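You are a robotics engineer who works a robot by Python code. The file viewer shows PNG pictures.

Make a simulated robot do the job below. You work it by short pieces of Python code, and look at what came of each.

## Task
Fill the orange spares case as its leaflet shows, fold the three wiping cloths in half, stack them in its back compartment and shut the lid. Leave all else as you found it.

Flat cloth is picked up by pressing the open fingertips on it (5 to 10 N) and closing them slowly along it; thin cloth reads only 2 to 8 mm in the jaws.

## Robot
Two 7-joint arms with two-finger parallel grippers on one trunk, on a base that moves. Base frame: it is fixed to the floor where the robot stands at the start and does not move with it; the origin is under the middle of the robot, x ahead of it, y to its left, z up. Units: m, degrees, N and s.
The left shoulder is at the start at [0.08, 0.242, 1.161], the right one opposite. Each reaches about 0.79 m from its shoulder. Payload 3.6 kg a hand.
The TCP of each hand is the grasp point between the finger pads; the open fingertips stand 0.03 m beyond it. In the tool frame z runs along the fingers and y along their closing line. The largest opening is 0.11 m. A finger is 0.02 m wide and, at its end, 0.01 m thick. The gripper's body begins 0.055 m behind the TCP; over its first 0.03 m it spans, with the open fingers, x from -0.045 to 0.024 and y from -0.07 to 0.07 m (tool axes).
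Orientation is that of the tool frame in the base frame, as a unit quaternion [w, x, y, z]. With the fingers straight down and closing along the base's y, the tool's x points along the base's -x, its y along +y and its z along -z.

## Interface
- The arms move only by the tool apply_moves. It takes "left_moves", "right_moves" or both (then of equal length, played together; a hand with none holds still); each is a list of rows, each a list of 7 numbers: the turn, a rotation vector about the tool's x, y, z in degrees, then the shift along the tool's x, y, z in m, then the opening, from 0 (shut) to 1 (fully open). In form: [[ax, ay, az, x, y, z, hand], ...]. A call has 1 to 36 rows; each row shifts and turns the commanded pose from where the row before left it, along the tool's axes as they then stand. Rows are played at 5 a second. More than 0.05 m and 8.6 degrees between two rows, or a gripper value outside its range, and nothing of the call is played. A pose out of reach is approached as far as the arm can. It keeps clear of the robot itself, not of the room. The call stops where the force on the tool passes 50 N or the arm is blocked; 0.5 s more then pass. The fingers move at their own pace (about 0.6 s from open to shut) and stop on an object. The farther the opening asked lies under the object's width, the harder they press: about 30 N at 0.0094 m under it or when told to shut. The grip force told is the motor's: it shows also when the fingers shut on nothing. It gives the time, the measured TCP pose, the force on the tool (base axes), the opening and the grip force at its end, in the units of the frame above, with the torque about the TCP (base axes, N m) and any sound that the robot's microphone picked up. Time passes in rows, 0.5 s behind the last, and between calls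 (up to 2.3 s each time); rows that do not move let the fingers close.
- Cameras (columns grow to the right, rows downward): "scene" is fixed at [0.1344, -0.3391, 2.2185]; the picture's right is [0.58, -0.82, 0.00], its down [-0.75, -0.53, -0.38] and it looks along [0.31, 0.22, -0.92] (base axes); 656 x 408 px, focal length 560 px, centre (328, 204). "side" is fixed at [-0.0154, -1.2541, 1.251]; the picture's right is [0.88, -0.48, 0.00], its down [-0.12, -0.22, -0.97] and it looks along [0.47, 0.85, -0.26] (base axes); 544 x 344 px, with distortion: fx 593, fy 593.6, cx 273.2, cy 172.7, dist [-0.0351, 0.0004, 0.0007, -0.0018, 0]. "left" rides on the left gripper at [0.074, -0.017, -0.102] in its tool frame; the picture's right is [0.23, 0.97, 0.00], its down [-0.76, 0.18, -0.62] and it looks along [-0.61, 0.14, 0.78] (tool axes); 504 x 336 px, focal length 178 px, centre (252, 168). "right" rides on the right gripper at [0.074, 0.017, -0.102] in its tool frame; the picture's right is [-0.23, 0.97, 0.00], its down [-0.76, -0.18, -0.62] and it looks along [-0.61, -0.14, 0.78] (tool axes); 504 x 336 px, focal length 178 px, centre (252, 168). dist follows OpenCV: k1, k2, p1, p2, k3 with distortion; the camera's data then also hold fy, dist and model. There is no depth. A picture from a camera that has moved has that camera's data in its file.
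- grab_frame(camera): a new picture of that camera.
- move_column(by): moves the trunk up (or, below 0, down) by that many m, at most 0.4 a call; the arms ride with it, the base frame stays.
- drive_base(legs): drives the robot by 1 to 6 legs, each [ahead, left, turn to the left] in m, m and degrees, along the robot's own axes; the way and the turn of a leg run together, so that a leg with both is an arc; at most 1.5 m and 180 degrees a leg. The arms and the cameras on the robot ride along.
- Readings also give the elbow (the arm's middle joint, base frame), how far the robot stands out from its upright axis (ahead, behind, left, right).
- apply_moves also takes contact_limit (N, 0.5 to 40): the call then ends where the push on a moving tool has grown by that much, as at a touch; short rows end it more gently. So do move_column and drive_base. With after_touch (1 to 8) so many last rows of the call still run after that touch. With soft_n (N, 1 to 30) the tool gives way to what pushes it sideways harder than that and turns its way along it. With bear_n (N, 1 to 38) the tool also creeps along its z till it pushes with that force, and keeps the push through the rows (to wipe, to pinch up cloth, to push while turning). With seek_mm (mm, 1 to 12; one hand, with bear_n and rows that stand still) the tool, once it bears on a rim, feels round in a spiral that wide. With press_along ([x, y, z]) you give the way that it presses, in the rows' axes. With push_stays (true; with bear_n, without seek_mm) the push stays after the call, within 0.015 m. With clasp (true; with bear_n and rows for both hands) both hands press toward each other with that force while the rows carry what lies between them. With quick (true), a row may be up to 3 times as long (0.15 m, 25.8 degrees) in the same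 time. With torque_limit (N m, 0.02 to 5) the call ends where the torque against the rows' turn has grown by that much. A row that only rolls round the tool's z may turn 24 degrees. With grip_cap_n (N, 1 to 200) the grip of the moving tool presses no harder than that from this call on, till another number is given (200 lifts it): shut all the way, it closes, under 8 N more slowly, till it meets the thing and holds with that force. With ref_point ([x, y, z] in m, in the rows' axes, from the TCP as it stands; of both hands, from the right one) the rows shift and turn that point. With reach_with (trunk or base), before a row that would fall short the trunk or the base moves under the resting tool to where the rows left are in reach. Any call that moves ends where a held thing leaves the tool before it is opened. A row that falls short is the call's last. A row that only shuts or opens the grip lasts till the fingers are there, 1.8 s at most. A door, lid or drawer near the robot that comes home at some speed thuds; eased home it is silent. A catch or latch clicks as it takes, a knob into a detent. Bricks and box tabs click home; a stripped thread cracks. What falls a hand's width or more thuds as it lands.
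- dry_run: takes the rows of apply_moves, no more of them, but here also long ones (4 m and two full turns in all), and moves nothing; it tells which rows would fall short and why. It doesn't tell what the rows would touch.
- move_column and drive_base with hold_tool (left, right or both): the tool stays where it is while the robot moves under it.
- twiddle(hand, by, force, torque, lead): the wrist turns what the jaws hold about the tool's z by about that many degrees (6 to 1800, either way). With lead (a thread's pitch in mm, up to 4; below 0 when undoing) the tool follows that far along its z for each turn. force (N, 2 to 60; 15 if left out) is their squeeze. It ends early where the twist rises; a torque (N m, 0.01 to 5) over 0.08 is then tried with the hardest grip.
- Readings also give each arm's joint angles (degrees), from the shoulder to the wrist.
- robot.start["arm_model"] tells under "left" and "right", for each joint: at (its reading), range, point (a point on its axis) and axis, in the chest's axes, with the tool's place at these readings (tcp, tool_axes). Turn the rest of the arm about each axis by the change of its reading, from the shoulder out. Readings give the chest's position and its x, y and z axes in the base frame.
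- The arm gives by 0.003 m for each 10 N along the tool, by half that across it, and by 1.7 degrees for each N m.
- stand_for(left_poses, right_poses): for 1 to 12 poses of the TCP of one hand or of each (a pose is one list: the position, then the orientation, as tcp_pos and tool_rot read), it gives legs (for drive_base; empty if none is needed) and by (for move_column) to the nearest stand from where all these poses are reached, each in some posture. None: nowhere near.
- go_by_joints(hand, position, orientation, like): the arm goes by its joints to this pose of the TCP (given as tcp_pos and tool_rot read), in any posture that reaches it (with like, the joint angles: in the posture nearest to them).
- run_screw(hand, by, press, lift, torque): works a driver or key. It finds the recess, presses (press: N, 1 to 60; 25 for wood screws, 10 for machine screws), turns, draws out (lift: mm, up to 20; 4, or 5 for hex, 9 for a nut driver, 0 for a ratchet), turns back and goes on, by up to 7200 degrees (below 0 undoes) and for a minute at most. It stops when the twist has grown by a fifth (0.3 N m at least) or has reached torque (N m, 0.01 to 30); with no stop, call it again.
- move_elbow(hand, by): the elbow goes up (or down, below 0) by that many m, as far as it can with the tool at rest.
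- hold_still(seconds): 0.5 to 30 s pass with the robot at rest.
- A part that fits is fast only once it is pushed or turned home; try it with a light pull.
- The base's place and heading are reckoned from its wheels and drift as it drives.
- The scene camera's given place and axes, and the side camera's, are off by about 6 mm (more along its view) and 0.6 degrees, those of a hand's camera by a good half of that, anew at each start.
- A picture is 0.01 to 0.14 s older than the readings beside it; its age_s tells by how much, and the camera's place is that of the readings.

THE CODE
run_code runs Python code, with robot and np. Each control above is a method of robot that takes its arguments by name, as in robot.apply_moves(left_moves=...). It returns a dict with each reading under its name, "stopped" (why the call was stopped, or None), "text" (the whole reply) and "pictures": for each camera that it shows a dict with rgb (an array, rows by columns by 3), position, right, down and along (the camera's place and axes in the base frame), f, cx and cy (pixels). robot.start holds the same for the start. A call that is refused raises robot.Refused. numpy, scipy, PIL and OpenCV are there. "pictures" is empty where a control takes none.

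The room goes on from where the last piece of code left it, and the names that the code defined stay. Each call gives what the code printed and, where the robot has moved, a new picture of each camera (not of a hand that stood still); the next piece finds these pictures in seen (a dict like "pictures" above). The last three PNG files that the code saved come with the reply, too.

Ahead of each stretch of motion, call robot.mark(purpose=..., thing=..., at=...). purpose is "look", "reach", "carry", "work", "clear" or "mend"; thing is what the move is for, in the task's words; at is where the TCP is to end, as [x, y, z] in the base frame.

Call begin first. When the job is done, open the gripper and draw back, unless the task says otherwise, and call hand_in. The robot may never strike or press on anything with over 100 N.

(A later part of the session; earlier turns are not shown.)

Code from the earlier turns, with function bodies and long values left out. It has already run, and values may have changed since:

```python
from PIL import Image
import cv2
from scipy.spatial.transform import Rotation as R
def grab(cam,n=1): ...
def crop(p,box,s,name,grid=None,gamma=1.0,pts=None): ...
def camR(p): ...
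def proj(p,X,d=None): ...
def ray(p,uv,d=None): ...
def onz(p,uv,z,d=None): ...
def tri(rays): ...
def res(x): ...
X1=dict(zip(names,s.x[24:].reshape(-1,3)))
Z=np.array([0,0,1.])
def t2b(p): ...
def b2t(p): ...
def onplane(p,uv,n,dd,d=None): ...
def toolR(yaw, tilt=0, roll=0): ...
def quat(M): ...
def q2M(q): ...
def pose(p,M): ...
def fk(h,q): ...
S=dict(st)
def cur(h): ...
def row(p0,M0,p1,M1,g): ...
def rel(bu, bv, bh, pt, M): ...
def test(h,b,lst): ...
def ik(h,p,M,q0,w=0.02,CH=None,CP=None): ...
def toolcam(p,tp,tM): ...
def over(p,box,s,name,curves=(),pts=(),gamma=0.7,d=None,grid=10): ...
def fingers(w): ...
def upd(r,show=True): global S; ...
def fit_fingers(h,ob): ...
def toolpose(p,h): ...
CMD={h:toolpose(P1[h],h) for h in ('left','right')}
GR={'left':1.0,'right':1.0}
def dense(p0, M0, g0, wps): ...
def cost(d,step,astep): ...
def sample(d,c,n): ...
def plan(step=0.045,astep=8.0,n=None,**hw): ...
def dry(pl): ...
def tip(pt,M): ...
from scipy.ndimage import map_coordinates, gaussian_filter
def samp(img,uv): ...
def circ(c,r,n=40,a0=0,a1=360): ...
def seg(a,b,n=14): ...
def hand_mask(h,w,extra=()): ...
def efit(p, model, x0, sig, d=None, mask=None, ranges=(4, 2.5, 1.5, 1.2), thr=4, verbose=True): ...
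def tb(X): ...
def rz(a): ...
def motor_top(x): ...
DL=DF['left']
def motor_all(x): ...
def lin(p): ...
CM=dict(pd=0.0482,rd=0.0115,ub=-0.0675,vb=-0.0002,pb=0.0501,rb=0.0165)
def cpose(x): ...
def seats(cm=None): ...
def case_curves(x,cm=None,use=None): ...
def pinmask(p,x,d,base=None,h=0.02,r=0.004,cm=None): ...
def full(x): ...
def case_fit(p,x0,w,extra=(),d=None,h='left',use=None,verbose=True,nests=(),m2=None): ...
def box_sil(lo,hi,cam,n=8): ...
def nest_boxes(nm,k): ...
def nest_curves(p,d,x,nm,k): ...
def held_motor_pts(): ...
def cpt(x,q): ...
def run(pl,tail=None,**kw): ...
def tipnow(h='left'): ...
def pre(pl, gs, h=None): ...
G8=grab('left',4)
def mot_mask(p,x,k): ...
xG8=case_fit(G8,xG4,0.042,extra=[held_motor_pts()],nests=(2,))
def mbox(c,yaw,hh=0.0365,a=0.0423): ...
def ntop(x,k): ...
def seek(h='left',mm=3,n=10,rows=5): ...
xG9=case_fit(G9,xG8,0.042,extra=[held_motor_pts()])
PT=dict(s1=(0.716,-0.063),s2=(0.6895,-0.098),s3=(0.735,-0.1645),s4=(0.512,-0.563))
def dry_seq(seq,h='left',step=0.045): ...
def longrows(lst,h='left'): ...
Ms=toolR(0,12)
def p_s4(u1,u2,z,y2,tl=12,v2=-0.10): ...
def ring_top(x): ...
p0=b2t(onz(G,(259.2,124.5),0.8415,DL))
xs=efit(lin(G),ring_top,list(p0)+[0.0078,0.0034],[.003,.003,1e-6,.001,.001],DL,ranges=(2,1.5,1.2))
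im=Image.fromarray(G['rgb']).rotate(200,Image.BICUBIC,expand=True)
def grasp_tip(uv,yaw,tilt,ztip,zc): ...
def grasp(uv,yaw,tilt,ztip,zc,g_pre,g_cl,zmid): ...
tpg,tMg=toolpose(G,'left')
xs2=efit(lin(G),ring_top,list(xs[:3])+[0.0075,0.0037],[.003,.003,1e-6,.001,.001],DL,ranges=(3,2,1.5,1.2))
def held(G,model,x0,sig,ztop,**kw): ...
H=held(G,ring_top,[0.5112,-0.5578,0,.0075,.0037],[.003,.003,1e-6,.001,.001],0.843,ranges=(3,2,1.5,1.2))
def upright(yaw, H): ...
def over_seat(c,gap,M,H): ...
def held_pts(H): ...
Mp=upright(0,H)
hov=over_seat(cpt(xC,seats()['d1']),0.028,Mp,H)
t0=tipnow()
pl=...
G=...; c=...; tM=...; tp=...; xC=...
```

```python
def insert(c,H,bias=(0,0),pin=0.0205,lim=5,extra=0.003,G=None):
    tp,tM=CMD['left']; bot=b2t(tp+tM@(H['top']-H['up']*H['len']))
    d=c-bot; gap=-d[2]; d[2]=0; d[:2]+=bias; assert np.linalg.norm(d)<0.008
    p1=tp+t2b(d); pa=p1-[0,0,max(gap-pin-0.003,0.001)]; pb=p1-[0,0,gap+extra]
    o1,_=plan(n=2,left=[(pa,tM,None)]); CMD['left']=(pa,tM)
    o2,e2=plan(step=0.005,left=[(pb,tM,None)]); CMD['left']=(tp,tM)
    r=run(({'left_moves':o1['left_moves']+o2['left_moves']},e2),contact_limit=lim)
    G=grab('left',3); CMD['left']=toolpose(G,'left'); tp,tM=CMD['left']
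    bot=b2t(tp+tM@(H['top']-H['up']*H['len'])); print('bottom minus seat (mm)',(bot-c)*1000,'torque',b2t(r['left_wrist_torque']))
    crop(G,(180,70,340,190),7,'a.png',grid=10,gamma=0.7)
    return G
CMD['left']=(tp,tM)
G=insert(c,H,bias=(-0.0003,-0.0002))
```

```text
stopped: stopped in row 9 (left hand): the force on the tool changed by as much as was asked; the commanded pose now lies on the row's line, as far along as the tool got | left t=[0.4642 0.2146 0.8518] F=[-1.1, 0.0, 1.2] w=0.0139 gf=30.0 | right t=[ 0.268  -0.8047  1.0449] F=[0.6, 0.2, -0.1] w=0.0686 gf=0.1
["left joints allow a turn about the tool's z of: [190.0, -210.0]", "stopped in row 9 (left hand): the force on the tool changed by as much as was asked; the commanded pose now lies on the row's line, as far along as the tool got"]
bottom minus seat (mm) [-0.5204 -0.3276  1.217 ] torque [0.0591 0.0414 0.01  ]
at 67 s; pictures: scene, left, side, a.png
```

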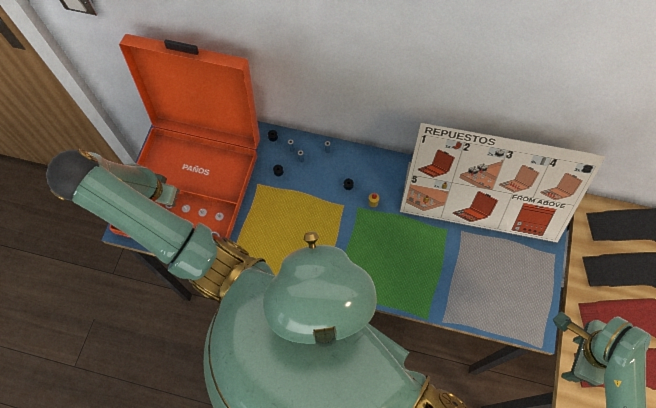

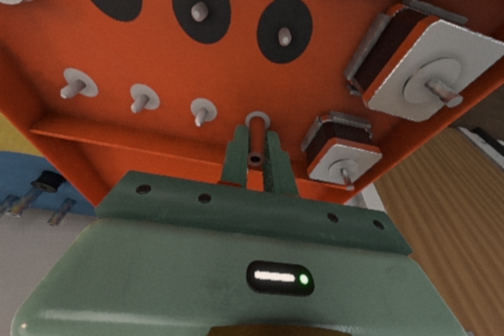

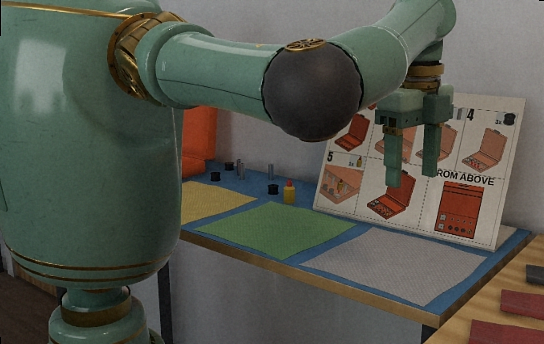

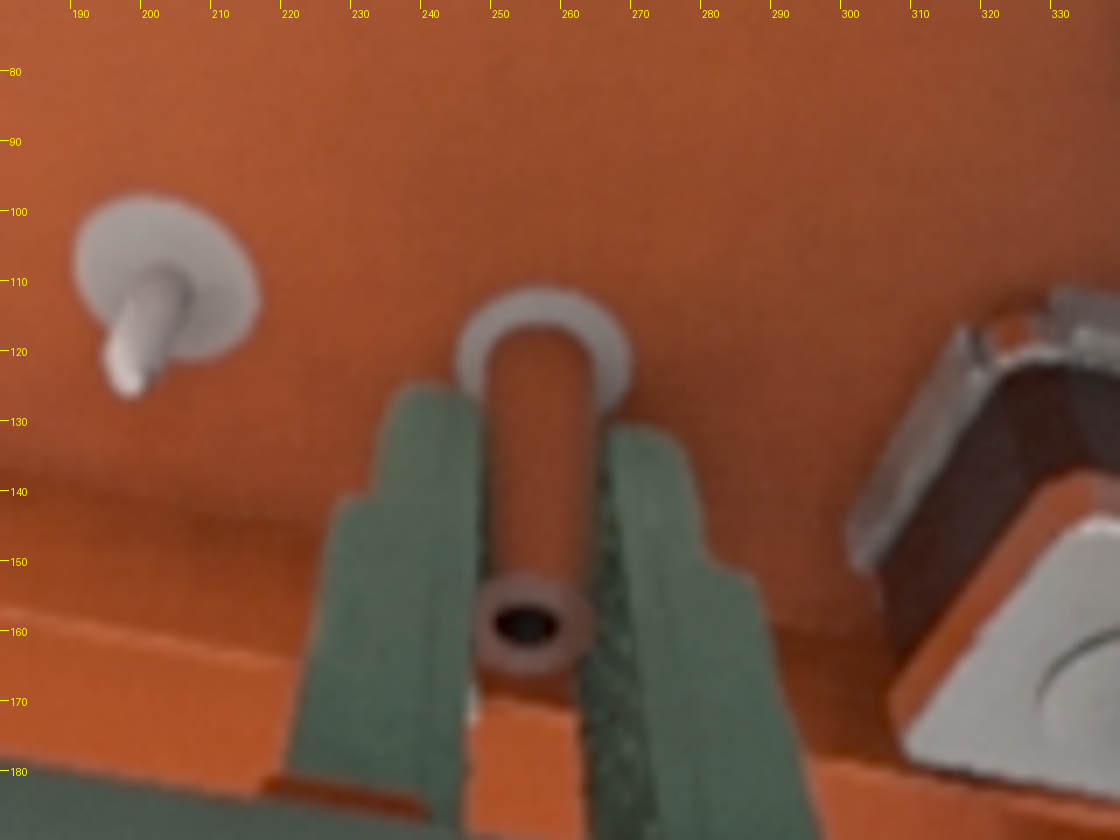

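```python
def to_next(uv,yaw,tilt,zh,zg,g_rel,g_open,thing,zup=0.88,mids=None,go=True):
    M=toolR(yaw,tilt); t0=tipnow(); M0=CMD['left'][1]; g=grasp_tip(uv,yaw,tilt,zg,zg+0.01); sv=GR['left']; GR['left']=g_rel
    for mid in (mids or [[(tip([0.54,0.0,zup+0.005],M),toolR(yaw/2,max(tilt,tl)),None,0.1)] for tl in (12,28)]):
        pl=pre(plan(left=[(tip([t0[0],t0[1],zup],M0),M0,g_rel,0.025)]+mid+[(tip([g[0]-0.006,g[1],zup],M),M,g_open,0.025),(tip([g[0],g[1],zh],M),M,g_open)]),[g_rel])
        e=pl[1]['left'][0]
        t=robot.dry_run(left_moves=pl[0]['left_moves']+[row(e,M,e-[0,0,zh-zg],M,g_open)])['text']; print(len(pl[0]['left_moves']),t[:200])
        if 'every row' in t: break
    else:
        GR['left']=sv; return None
    if not go: GR['left']=sv; return pl
    robot.mark(purpose='reach',thing=thing,at=list(tip(g,M)))
    r=run(pl); print(S['left_joint angles'],b2t(S['left_elbow']))
    return grab('left',4)
def find_bore(G,uv,z,rad=12):
    # darkest blob near the expected top centre
    q=proj(G,t2b([uv[0],uv[1],z]),DL)[0]; g=gaussian_filter(G['f32'].mean(2),1.5)-gaussian_filter(G['f32'].mean(2),4.5)
    x0,y0=int(q[0]-rad),int(q[1]-rad); w=g[y0:y0+2*rad,x0:x0+2*rad]; j,i=np.unravel_index(w.argmin(),w.shape)
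    return b2t(onz(G,(x0+i+.5,y0+j+.5),z,DL))
def fit_spacer(G,uv,name='a.png'):
    p0=find_bore(G,uv,0.8425)
    xs=efit(lin(G),ring_top,list(p0)+[0.0075,0.0037],[.003,.003,1e-6,.001,.001],DL,ranges=(2,1.5,1.2))
    over(G,(190,70,340,190),7,name,[c for c,_ in ring_top(xs)]+[tb(circ([xs[0],xs[1],0.7975],xs[3]))],d=DL); return xs
G=to_next(PT['s2'],0,12,0.856,0.817,0.24,0.29,'second spacer')
if G: xs=fit_spacer(G,PT['s2'])
```

```text
13 every row is in reach
stopped: None | left t=[ 0.6847 -0.0999  0.8858] F=[0.2, -0.3, 0.0] w=0.0328 gf=0.1 | right t=[ 0.2683 -0.8047  1.045 ] F=[0.4, 0.3, -0.1] w=0.0686 gf=0.1
left reached minus aimed [-0.7201 -1.2328  0.4556] [ 0.027   0.3288 -0.088 ]
["left joints allow a turn about the tool's z of: [250.0, -80.0]"]
[37.5, 52.0, -27.3, 102.1, 89.5, -117.1, 85.9] [0.4373 0.0947 1.022 ]
fit [ 0.688  -0.0968  0.8425  0.0075  0.0037] n 68 / 68 med err px 0.08
at 70 s; pictures: scene, left, side, a.png
```

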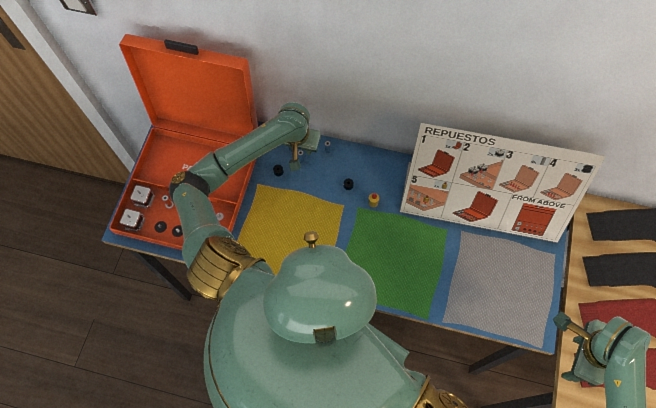

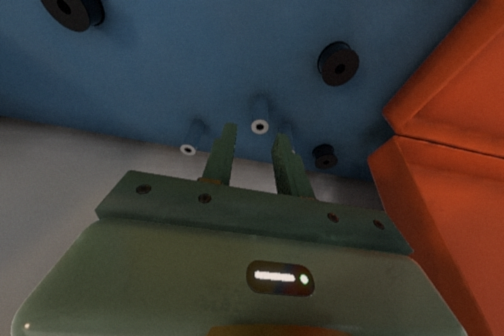

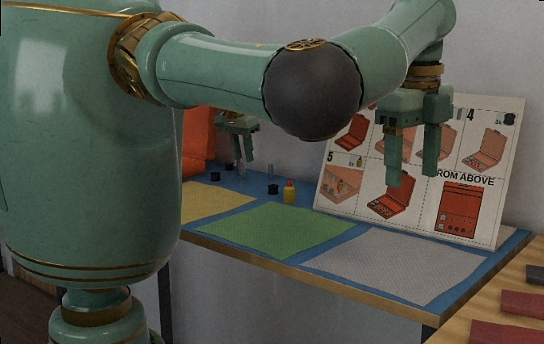

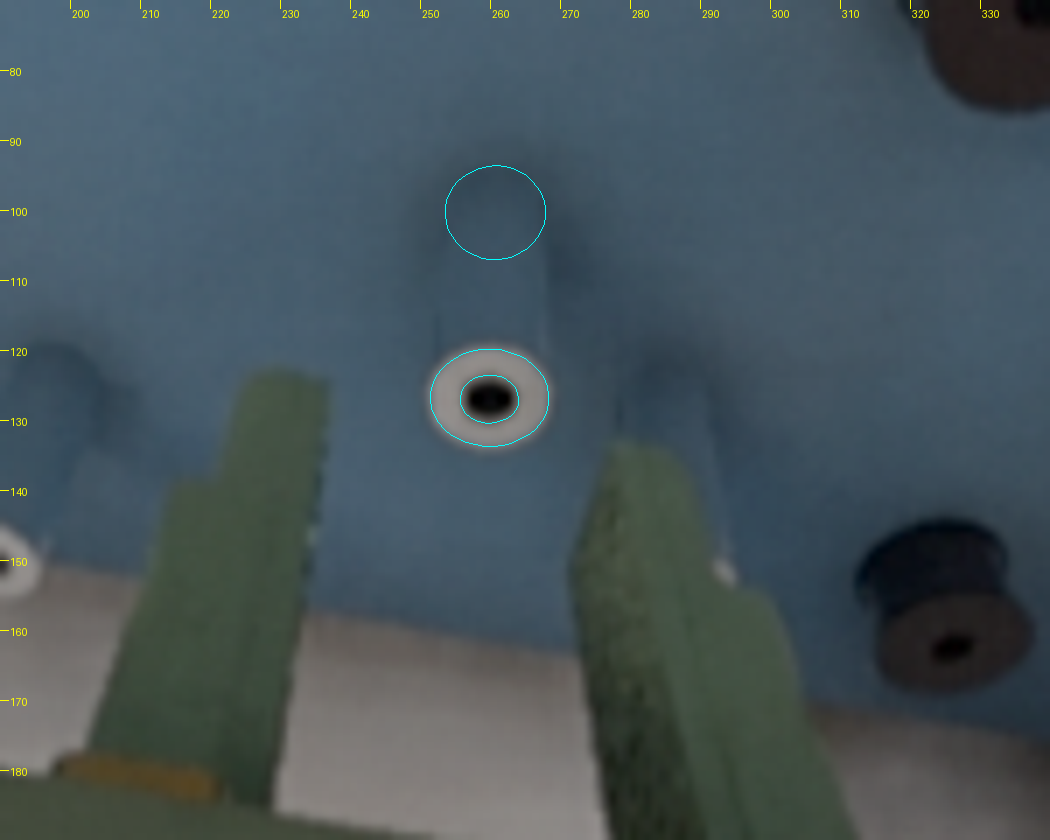

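```python
print('s3',find_bore(G,PT['s3'],0.8425),'pA',b2t(onz(G,(326,162.4),0.819,DL)))
Gs2=G
def carry(H,seat,yaw,gap,thing,w,zup=0.885,mids=None,use=None):
    global xC
    Mp=upright(yaw,H); hov=over_seat(cpt(xC,seats()[seat]) if isinstance(seat,str) else cpt(xC,seat),gap,Mp,H); t0=tipnow(); M0=CMD['left'][1]
    up=tip([t0[0]-0.003,t0[1],zup],M0); hv=hov.copy(); hv[2]=max(up[2],hov[2]+0.02)
    for mid in (mids or [[],[(tip([0.58,-0.02,zup+0.005],Mp),None,None,0.1)]]):
        pl=plan(left=[(up,M0,None,0.025)]+mid+[(hv,Mp,None,0.025),(hov,Mp,None)])
        e=pl[1]['left'][0]
        t=robot.dry_run(left_moves=pl[0]['left_moves']+[row(e,Mp,e-[0,0,gap],Mp,0)])['text']; print(len(pl[0]['left_moves']),t[:200])
        if 'every row' in t: break
    else: return None,None
    robot.mark(purpose='carry',thing=thing,at=list(hov-[0,0,gap]))
    r=run(pl); print(S['left_joint angles'],b2t(S['left_elbow']))
    G=grab('left',5); xC=case_fit(G,xC,w,extra=[held_pts(H)],use=use,m2=placed_mask(G))
    tp,tM=toolpose(G,'left'); CMD['left']=(tp,tM); top=b2t(tp+tM@H['top']); bot=b2t(tp+tM@(H['top']-H['up']*H['len'])); c=cpt(xC,seats()[seat] if isinstance(seat,str) else seat); print(top,bot,c)
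    over(G,(60,0,400,200),4.5,'b.png',[tb(circ(top,H['r'])),tb(circ(bot,H['r']))]+[k for k,_ in case_curves(xC)],d=DL,grid=20)
    return G,c
PLACED={'d1':(0.0075,0.045)}
def placed_mask(G):
    m=np.zeros((336,504),np.uint8)
    for n,(r_,h_) in PLACED.items():
        c=cpt(xC,seats()[n]); q=proj(G,tb(np.r_[circ(c,r_),circ(c+[0,0,h_],r_)]),DL)
        if np.abs(q).max()<3000: cv2.fillConvexPoly(m,cv2.convexHull(np.round(q-.5).astype(np.int32)),1)
    return cv2.dilate(m,np.ones((5,5),np.uint8))
def pick_spacer(xs,yaw):
    r=grasp(xs[:2],yaw,12,0.8175,0.829,0.22,0.0,0.845)
    assert 0.012<S['left_grip_width']<0.016
    G=grab('left',5); CMD['left']=toolpose(G,'left')
    H=held(G,ring_top,[xs[0],xs[1],0,.0075,.0037],[.003,.003,1e-6,.001,.001],0.843,ranges=(3,2,1.5,1.2)); H['len']=0.045; H['r']=0.0075
    print(H); over(G,(200,80,320,190),6,'a.png',[c for c,_ in ring_top(H['x'])],d=DL); return H
H=pick_spacer(xs,0)
G,c=carry(H,'d2',0,0.028,'second spacer onto its pin',0.014)
```

```text
s3 [ 0.7355 -0.1611  0.8425] pA [0.7367 0.0008 0.819 ]
3 rows: every row is in reach
stopped: None | left t=[ 0.6847 -0.0978  0.8477] F=[0.4, -0.3, -0.2] w=0.0139 gf=30.7 | right t=[ 0.2684 -0.8048  1.0449] F=[0.5, 0.3, 0.0] w=0.0686 gf=0.0
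left reached minus aimed [ 0.5062 -0.2954  0.8556] [-0.0802 -0.3993  0.0082]
["left joints allow a turn about the tool's z of: [250.0, -90.0]"]
fit [ 0.688  -0.0974  0.843   0.0075  0.0038] n 60 / 68 med err px 0.07
{'top': array([-0.002 ,  0.0002,  0.004 ]), 'up': array([-0.213 , -0.0058, -0.977 ]), 'x': array([ 0.688 , -0.0974,  0.843 ,  0.0075,  0.0038]), 'len': 0.045, 'r': 0.0075}
12 every row is in reach
stopped: None | left t=[0.4638 0.1669 0.881 ] F=[0.1, -0.2, -0.2] w=0.0139 gf=29.6 | right t=[ 0.2683 -0.8046  1.0452] F=[0.2, 0.0, -0.2] w=0.0686 gf=0.1
left reached minus aimed [-0.8498 -0.0596  1.3497] [ 0.2227  0.131  -0.0901]
["left joints allow a turn about the tool's z of: [210.0, -130.0]"]
[-39.3, 31.6, 59.7, 124.2, 95.0, -113.9, 39.4] [0.1404 0.1537 1.005 ]
fit [ 0.4657  0.2161  0.803   0.3768  0.0679 -0.0012] n 239 / 336 med err px 0.10
[0.4671 0.1672 0.8765] [0.4671 0.1673 0.8315] [0.466  0.1679 0.803 ]
at 75 s; pictures: scene, left, side, a.png, b.png
```

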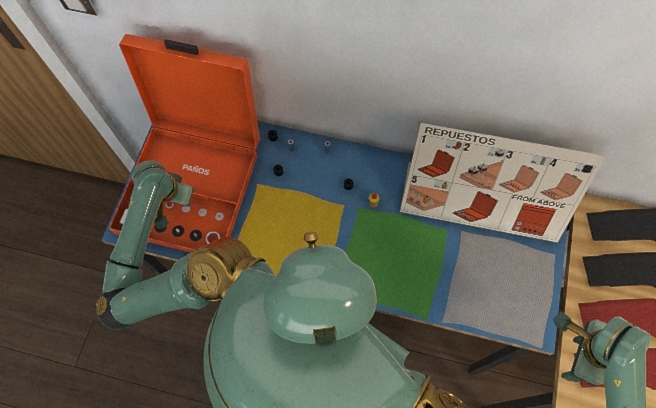

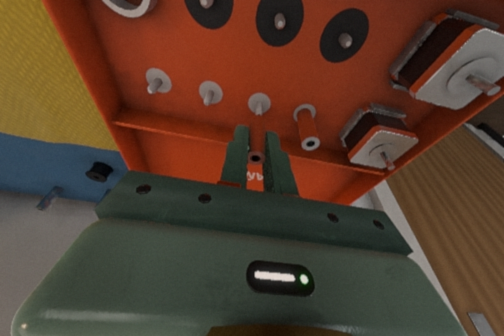

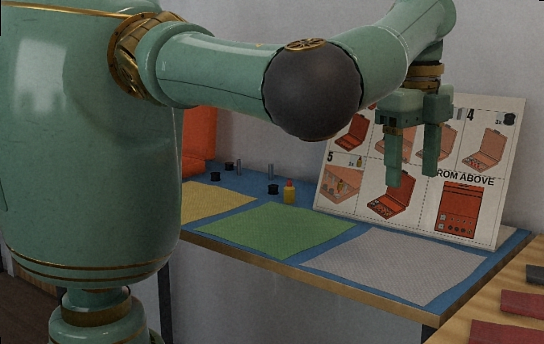

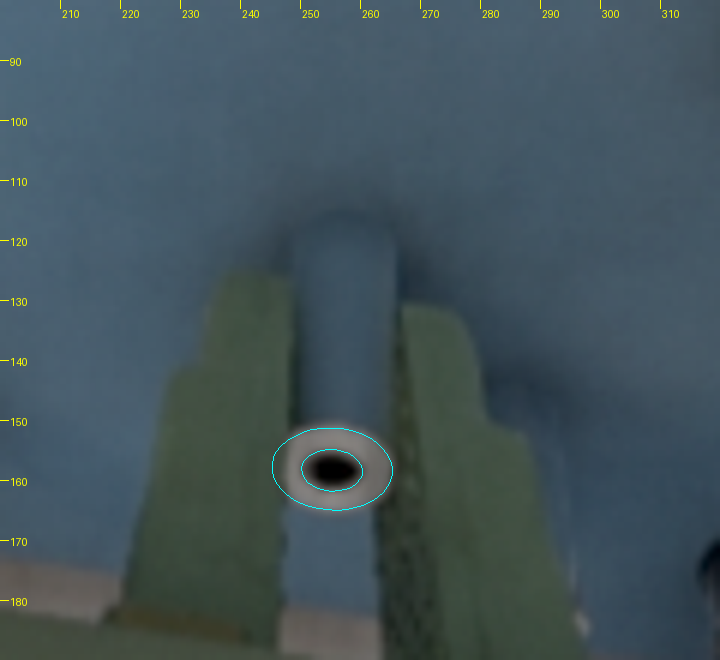

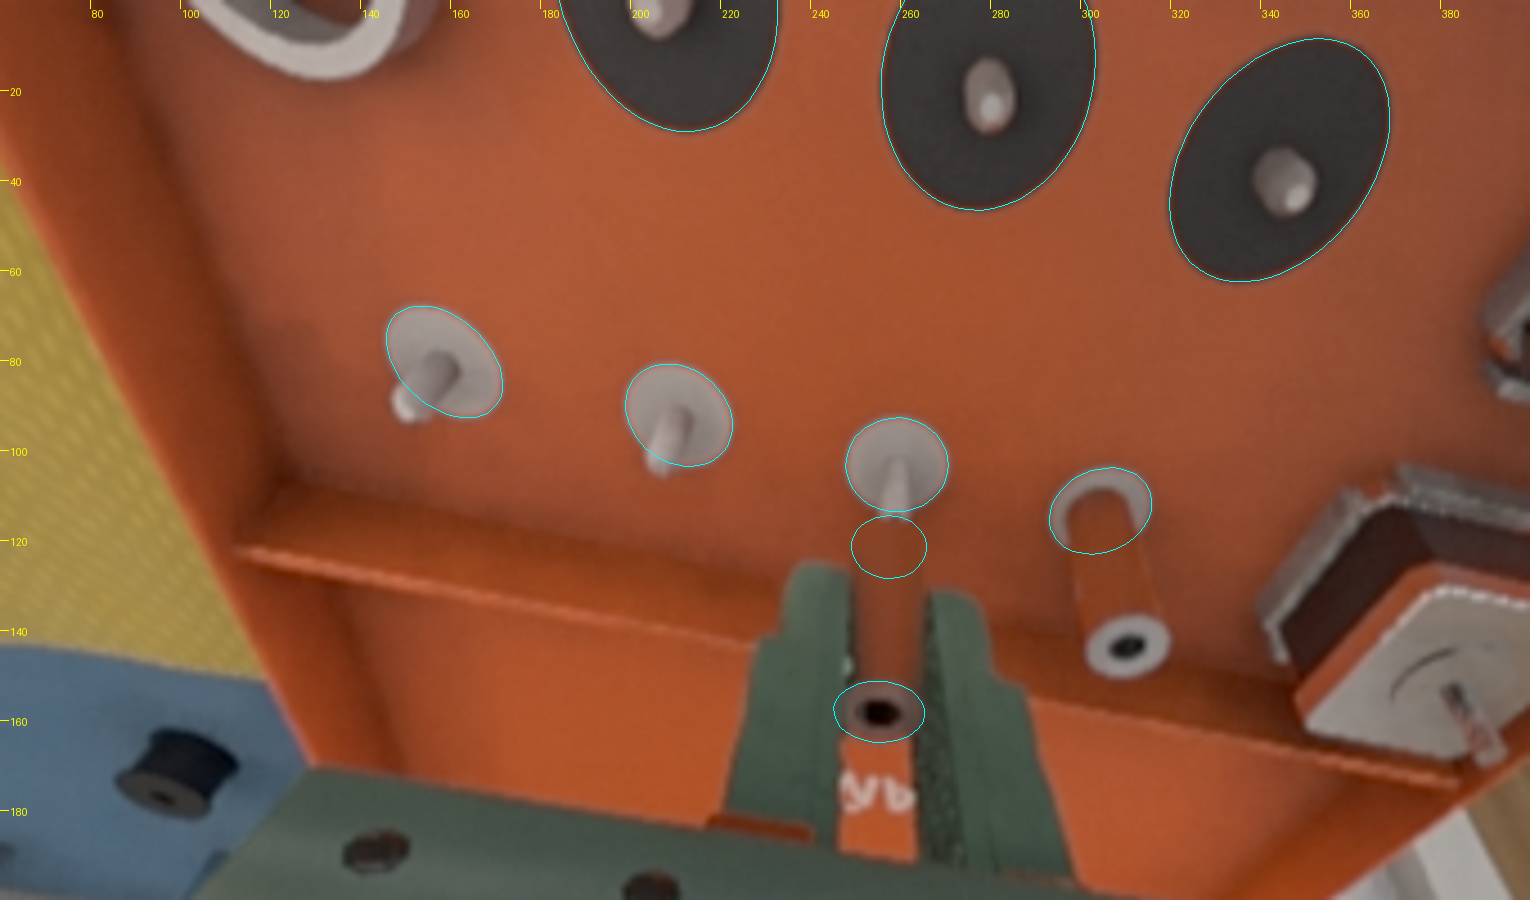

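```python
def seated(c,H,tol=0.0025):
    tp,tM=CMD['left']; return b2t(tp+tM@(H['top']-H['up']*H['len']))[2]-c[2]<tol
G=insert(c,H,bias=(-0.0005,-0.0002))
if seated(c,H):
    PLACED['d2']=(0.0075,0.045); PT['s3']=(0.7355,-0.1611)
    G=to_next(PT['s3'],0,12,0.856,0.817,0.24,0.29,'third spacer')
    if G: xs=fit_spacer(G,PT['s3'],'b.png')
```

```text
stopped: stopped in row 9 (left hand): the force on the tool changed by as much as was asked; the commanded pose now lies on the row's line, as far along as the tool got | left t=[0.4627 0.1671 0.8524] F=[-0.4, 0.4, 1.4] w=0.0139 gf=30.1 | right t=[ 0.2681 -0.8047  1.045 ] F=[0.0, 0.1, -0.2] w=0.0686 gf=0.1
["left joints allow a turn about the tool's z of: [200.0, -130.0]", "stopped in row 9 (left hand): the force on the tool changed by as much as was asked; the commanded pose now lies on the row's line, as far along as the tool got"]
bottom minus seat (mm) [-0.3153 -0.3045  0.149 ] torque [0.0352 0.0077 0.01  ]
14 every row is in reach
stopped: None | left t=[ 0.732  -0.1622  0.8857] F=[0.6, -0.2, 0.0] w=0.0329 gf=0.1 | right t=[ 0.2683 -0.8046  1.045 ] F=[0.3, 0.1, -0.1] w=0.0686 gf=0.1
left reached minus aimed [ 0.6031 -0.3747  0.3556] [-0.1182  0.2894  0.2574]
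["left joints allow a turn about the tool's z of: [250.0, -90.0]"]
[49.7, 39.0, -33.0, 87.1, 84.1, -119.9, 84.5] [0.4776 0.022  1.0131]
fit [ 0.7337 -0.1615  0.8425  0.0076  0.0038] n 68 / 68 med err px 0.06
at 81 s; pictures: scene, left, side, a.png, b.png
```

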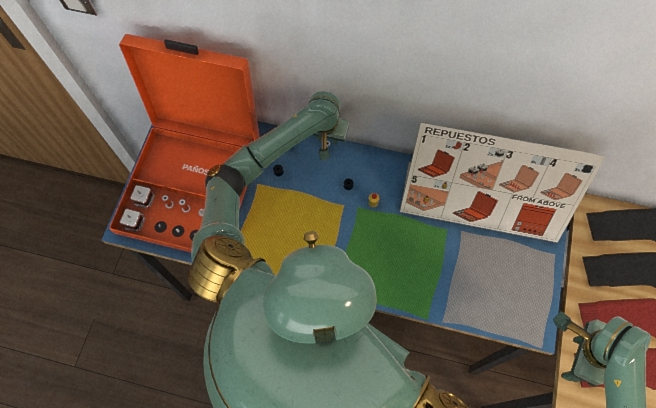

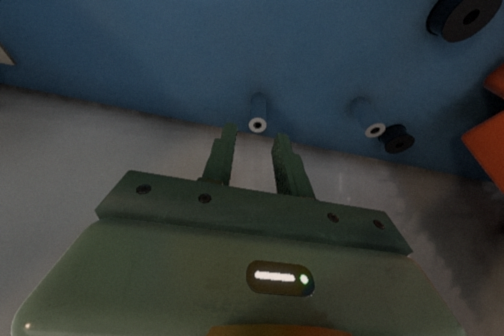

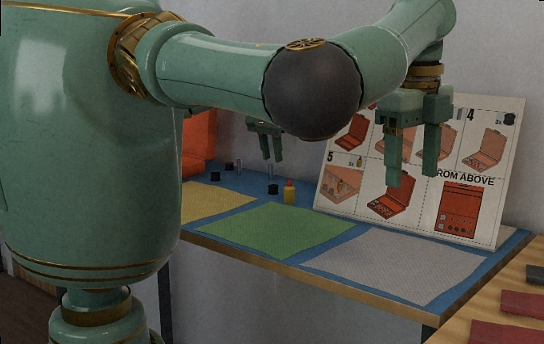

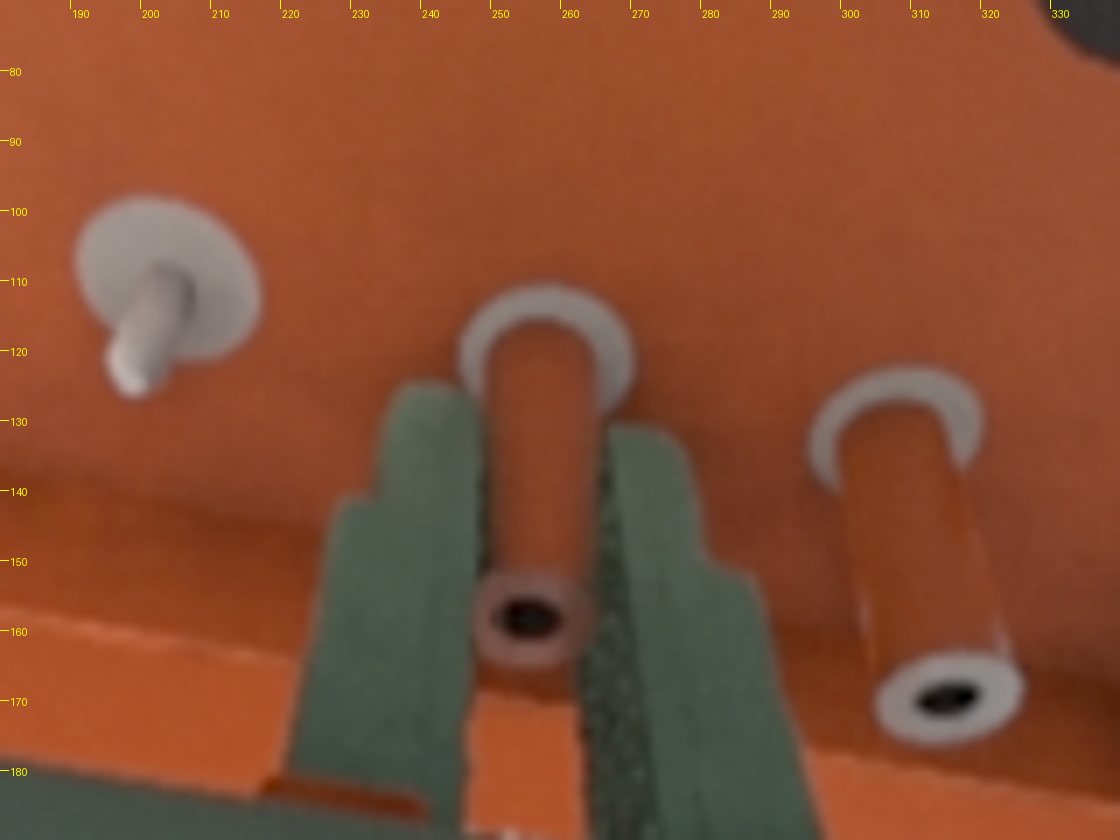

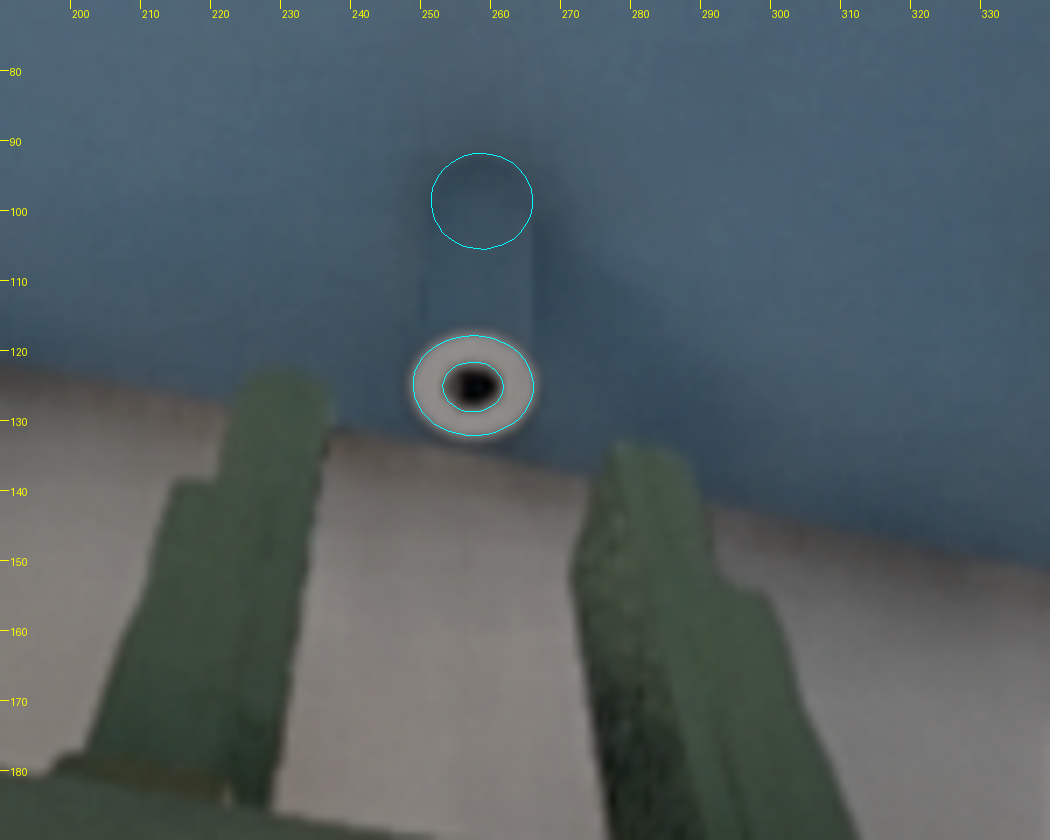

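```python
PT['s1']=tuple(find_bore(G,PT['s1'],0.8425,8)[:2]); print(PT['s1']); Gs3=G
H=pick_spacer(xs,0)
G,c=carry(H,'d3',0,0.028,'third spacer onto its pin',0.014)
```

```text
(np.float64(0.7125407098741916), np.float64(-0.061276475875818845))
3 rows: every row is in reach
stopped: None | left t=[ 0.7302 -0.1613  0.8468] F=[0.2, 0.0, 0.2] w=0.0139 gf=30.4 | right t=[ 0.2684 -0.8048  1.0449] F=[0.5, 0.3, -0.3] w=0.0686 gf=0.0
left reached minus aimed [ 0.2622  0.9865 -0.0444] [ 0.4033 -0.3085 -0.2808]
["left joints allow a turn about the tool's z of: [250.0, -160.0]"]
fit [ 0.7337 -0.161   0.843   0.0074  0.0037] n 60 / 68 med err px 0.09
{'top': array([-0.0025,  0.0002,  0.0033]), 'up': array([-0.2134,  0.0038, -0.9769]), 'x': array([ 0.7337, -0.161 ,  0.843 ,  0.0074,  0.0037]), 'len': 0.045, 'r': 0.0075}
13 every row is in reach
stopped: None | left t=[0.4616 0.1189 0.8787] F=[0.5, -0.1, -0.2] w=0.0139 gf=29.8 | right t=[ 0.2682 -0.8047  1.045 ] F=[0.2, 0.3, -0.3] w=0.0686 gf=0.0
left reached minus aimed [-1.6055 -0.5644  0.0973] [ 0.0602 -0.0896 -0.0562]
["left joints allow a turn about the tool's z of: [360.0, -110.0]"]
[25.8, 121.4, -77.8, 132.0, 57.2, -25.2, 73.6] [0.3066 0.1917 1.3211]
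fit [ 0.4669  0.2158  0.803   0.3225  0.0178 -0.2257] n 223 / 336 med err px 0.11
[0.4649 0.1194 0.8752] [0.465  0.1193 0.8302] [0.4674 0.1194 0.803 ]
at 86 s; pictures: scene, left, side, a.png, b.png
```

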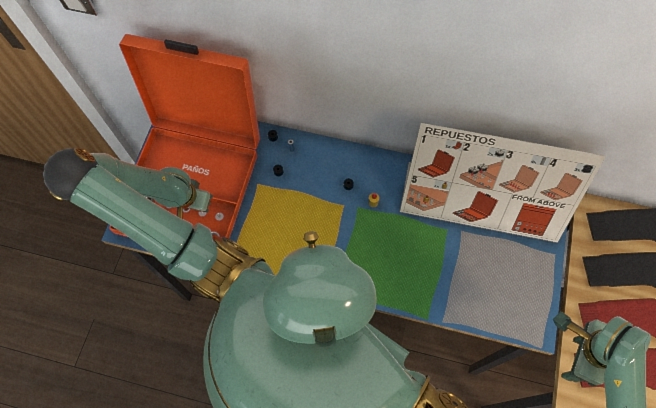

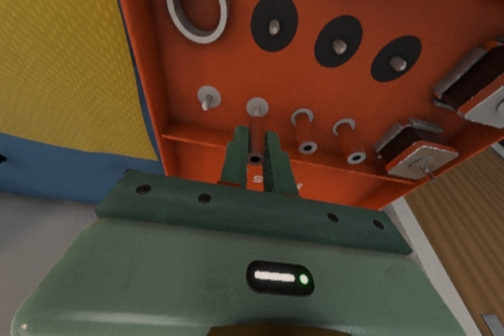

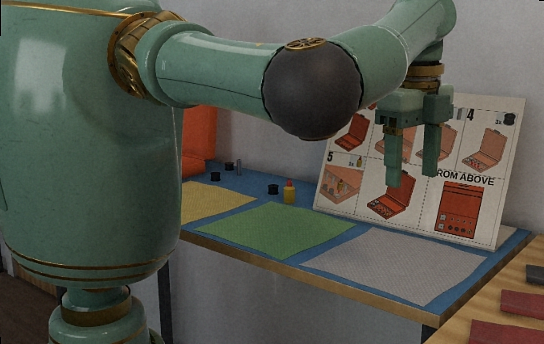

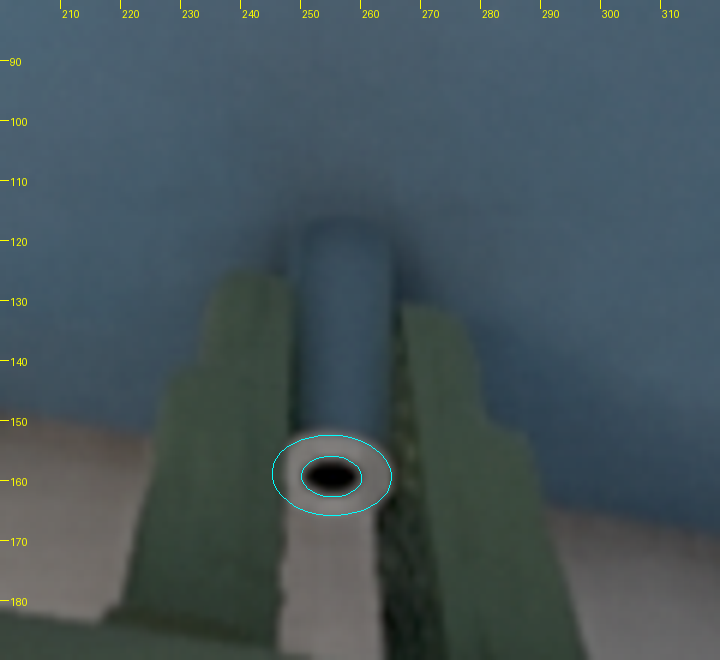

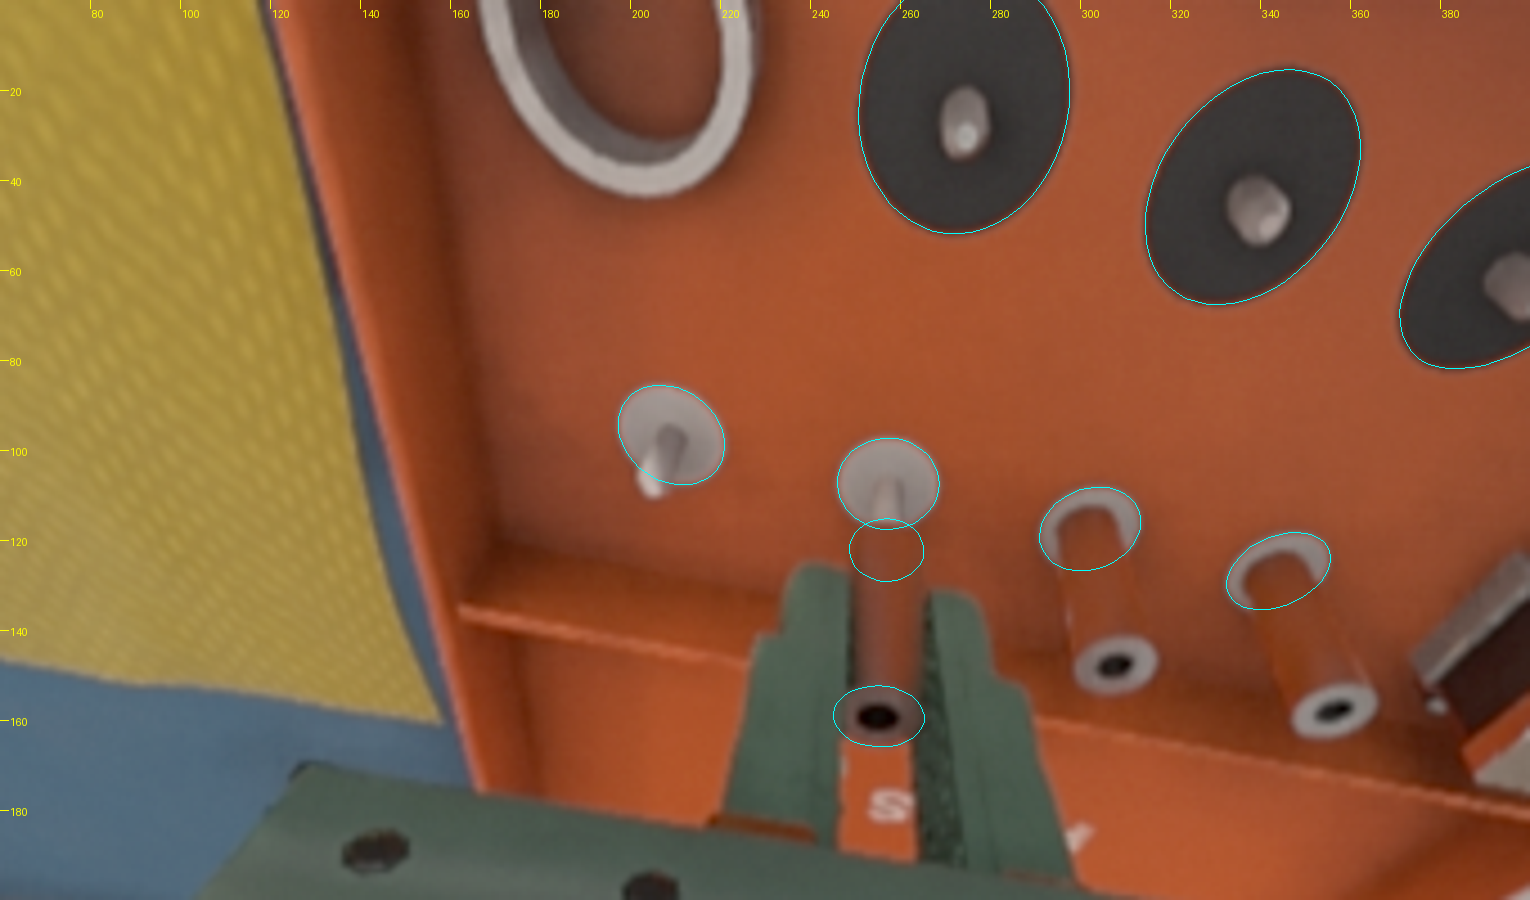

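```python
Gd3=G
G=insert(c,H,bias=(-0.0005,-0.0001))
if seated(c,H):
    PLACED['d3']=(0.0075,0.045); PT['s1']=(0.7135,-0.0618)
    G=to_next(PT['s1'],0,12,0.856,0.817,0.24,0.29,'fourth spacer',mids=[[(tip([0.58,-0.06,0.885],Ms),toolR(0,tl),None,0.08)] for tl in (12,25)])
    if G: xs=fit_spacer(G,PT['s1'],'b.png')
```

```text
stopped: stopped in row 9 (left hand): the force on the tool changed by as much as was asked; the commanded pose now lies on the row's line, as far along as the tool got | left t=[0.464  0.1188 0.8523] F=[-1.0, 0.4, 1.7] w=0.0139 gf=29.8 | right t=[ 0.2681 -0.8047  1.045 ] F=[0.4, 0.0, -0.4] w=0.0686 gf=0.2
["left joints allow a turn about the tool's z of: [360.0, -110.0]", "stopped in row 9 (left hand): the force on the tool changed by as much as was asked; the commanded pose now lies on the row's line, as far along as the tool got"]
bottom minus seat (mm) [-0.1001 -0.4201  0.4062] torque [ 0.0145  0.0373 -0.01  ]
12 every row is in reach
stopped: None | left t=[ 0.71   -0.0623  0.886 ] F=[0.3, -0.2, 0.0] w=0.0299 gf=0.1 | right t=[ 0.2684 -0.8049  1.0449] F=[0.5, -0.1, -0.3] w=0.0686 gf=0.1
left reached minus aimed [0.5957 0.2449 0.6556] [-0.2302  0.2684  0.2456]
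["left joints allow a turn about the tool's z of: [240.0, -90.0]"]
[38.4, 55.0, -26.9, 95.1, 88.9, -110.7, 76.2] [0.4371 0.1053 1.037 ]
fit [ 0.7142 -0.061   0.8425  0.0075  0.0038] n 68 / 68 med err px 0.06
at 92 s; pictures: scene, left, side, a.png, b.png
```

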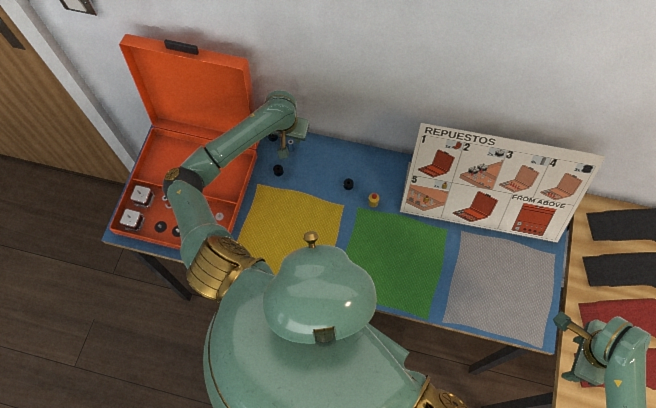

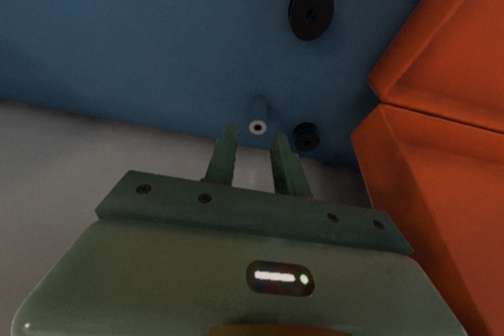

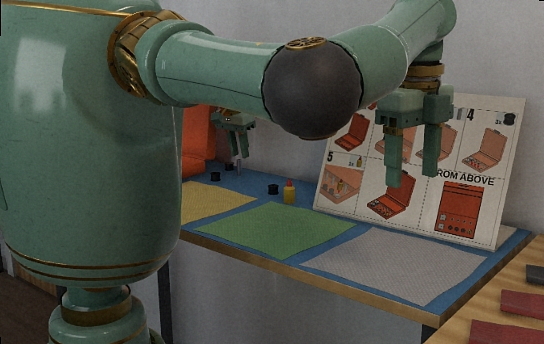

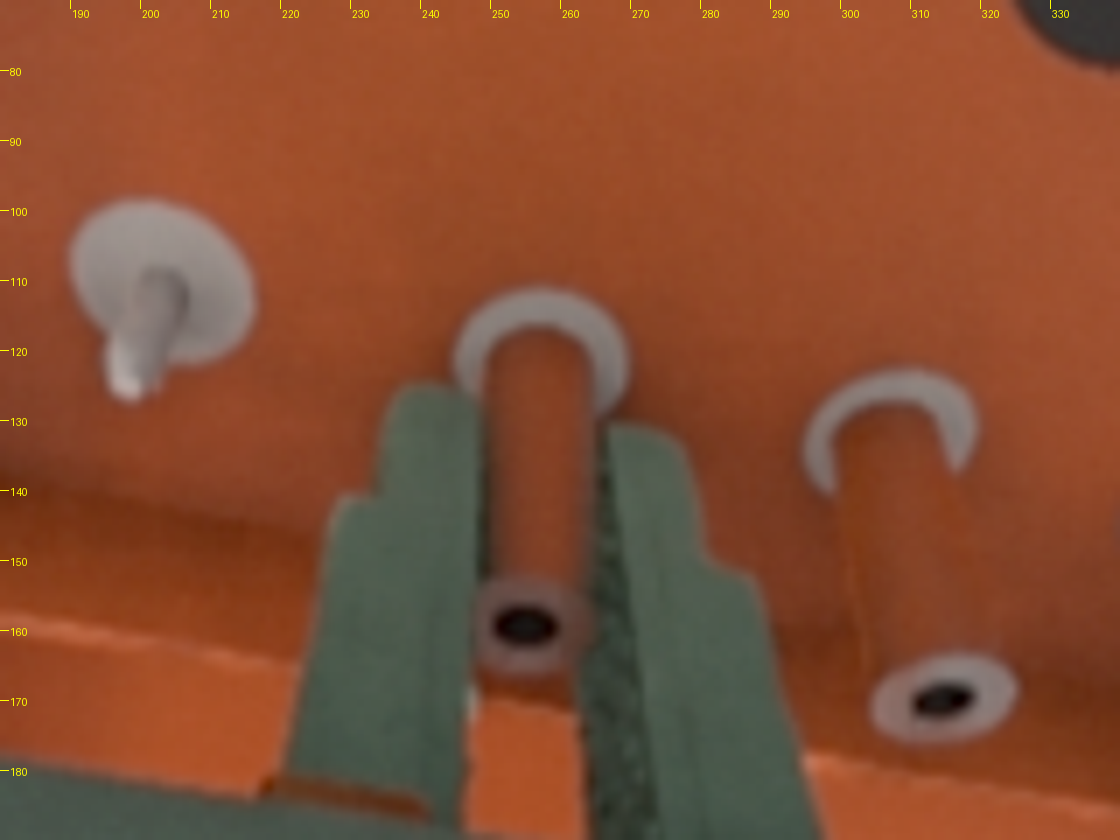

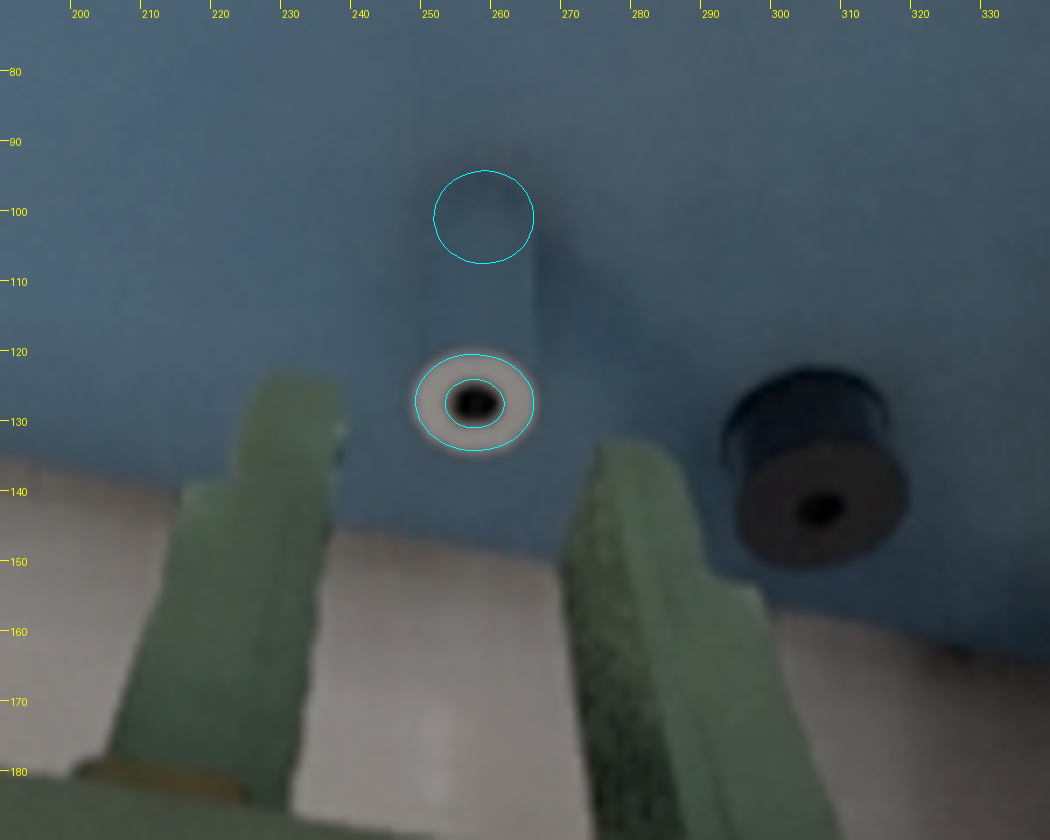

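```python
Gs1=G
H=pick_spacer(xs,0)
G,c=carry(H,'d4',0,0.028,'fourth spacer onto its pin',0.014,mids=[[(tip([0.60,-0.055,0.888],Ms),None,None,0.08)]])
```

```text
3 rows: every row is in reach
stopped: None | left t=[ 0.7101 -0.0611  0.8468] F=[-0.3, 0.1, 1.0] w=0.014 gf=30.4 | right t=[ 0.2682 -0.8047  1.045 ] F=[0.5, 0.3, -0.2] w=0.0686 gf=0.1
left reached minus aimed [-0.3216  0.5597 -0.0444] [ 0.1019 -0.005  -0.2066]
["left joints allow a turn about the tool's z of: [240.0, -100.0]"]
fit [ 0.7136 -0.0609  0.843   0.0075  0.0038] n 60 / 68 med err px 0.09
{'top': array([-0.0026,  0.0002,  0.0034]), 'up': array([-0.2099,  0.0007, -0.9777]), 'x': array([ 0.7136, -0.0609,  0.843 ,  0.0075,  0.0038]), 'len': 0.045, 'r': 0.0075}
10 every row is in reach
stopped: None | left t=[0.4635 0.0708 0.8791] F=[0.2, -0.2, -0.2] w=0.014 gf=30.2 | right t=[ 0.2682 -0.8047  1.045 ] F=[0.6, 0.1, -0.4] w=0.0686 gf=0.0
left reached minus aimed [-1.0168 -0.2083  0.3452] [ 0.1523 -0.1292  0.0459]
["left joints allow a turn about the tool's z of: [360.0, -100.0]"]
[22.9, 117.6, -70.2, 138.1, 53.9, -35.9, 87.6] [0.3236 0.1937 1.3069]
fit [ 0.4667  0.2157  0.8031  0.1869 -0.1357 -0.4557] n 240 / 336 med err px 0.16
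[0.4671 0.0711 0.8752] [0.4672 0.071  0.8302] [0.4672 0.0711 0.8034]
at 96 s; pictures: scene, left, side, a.png, b.png
```

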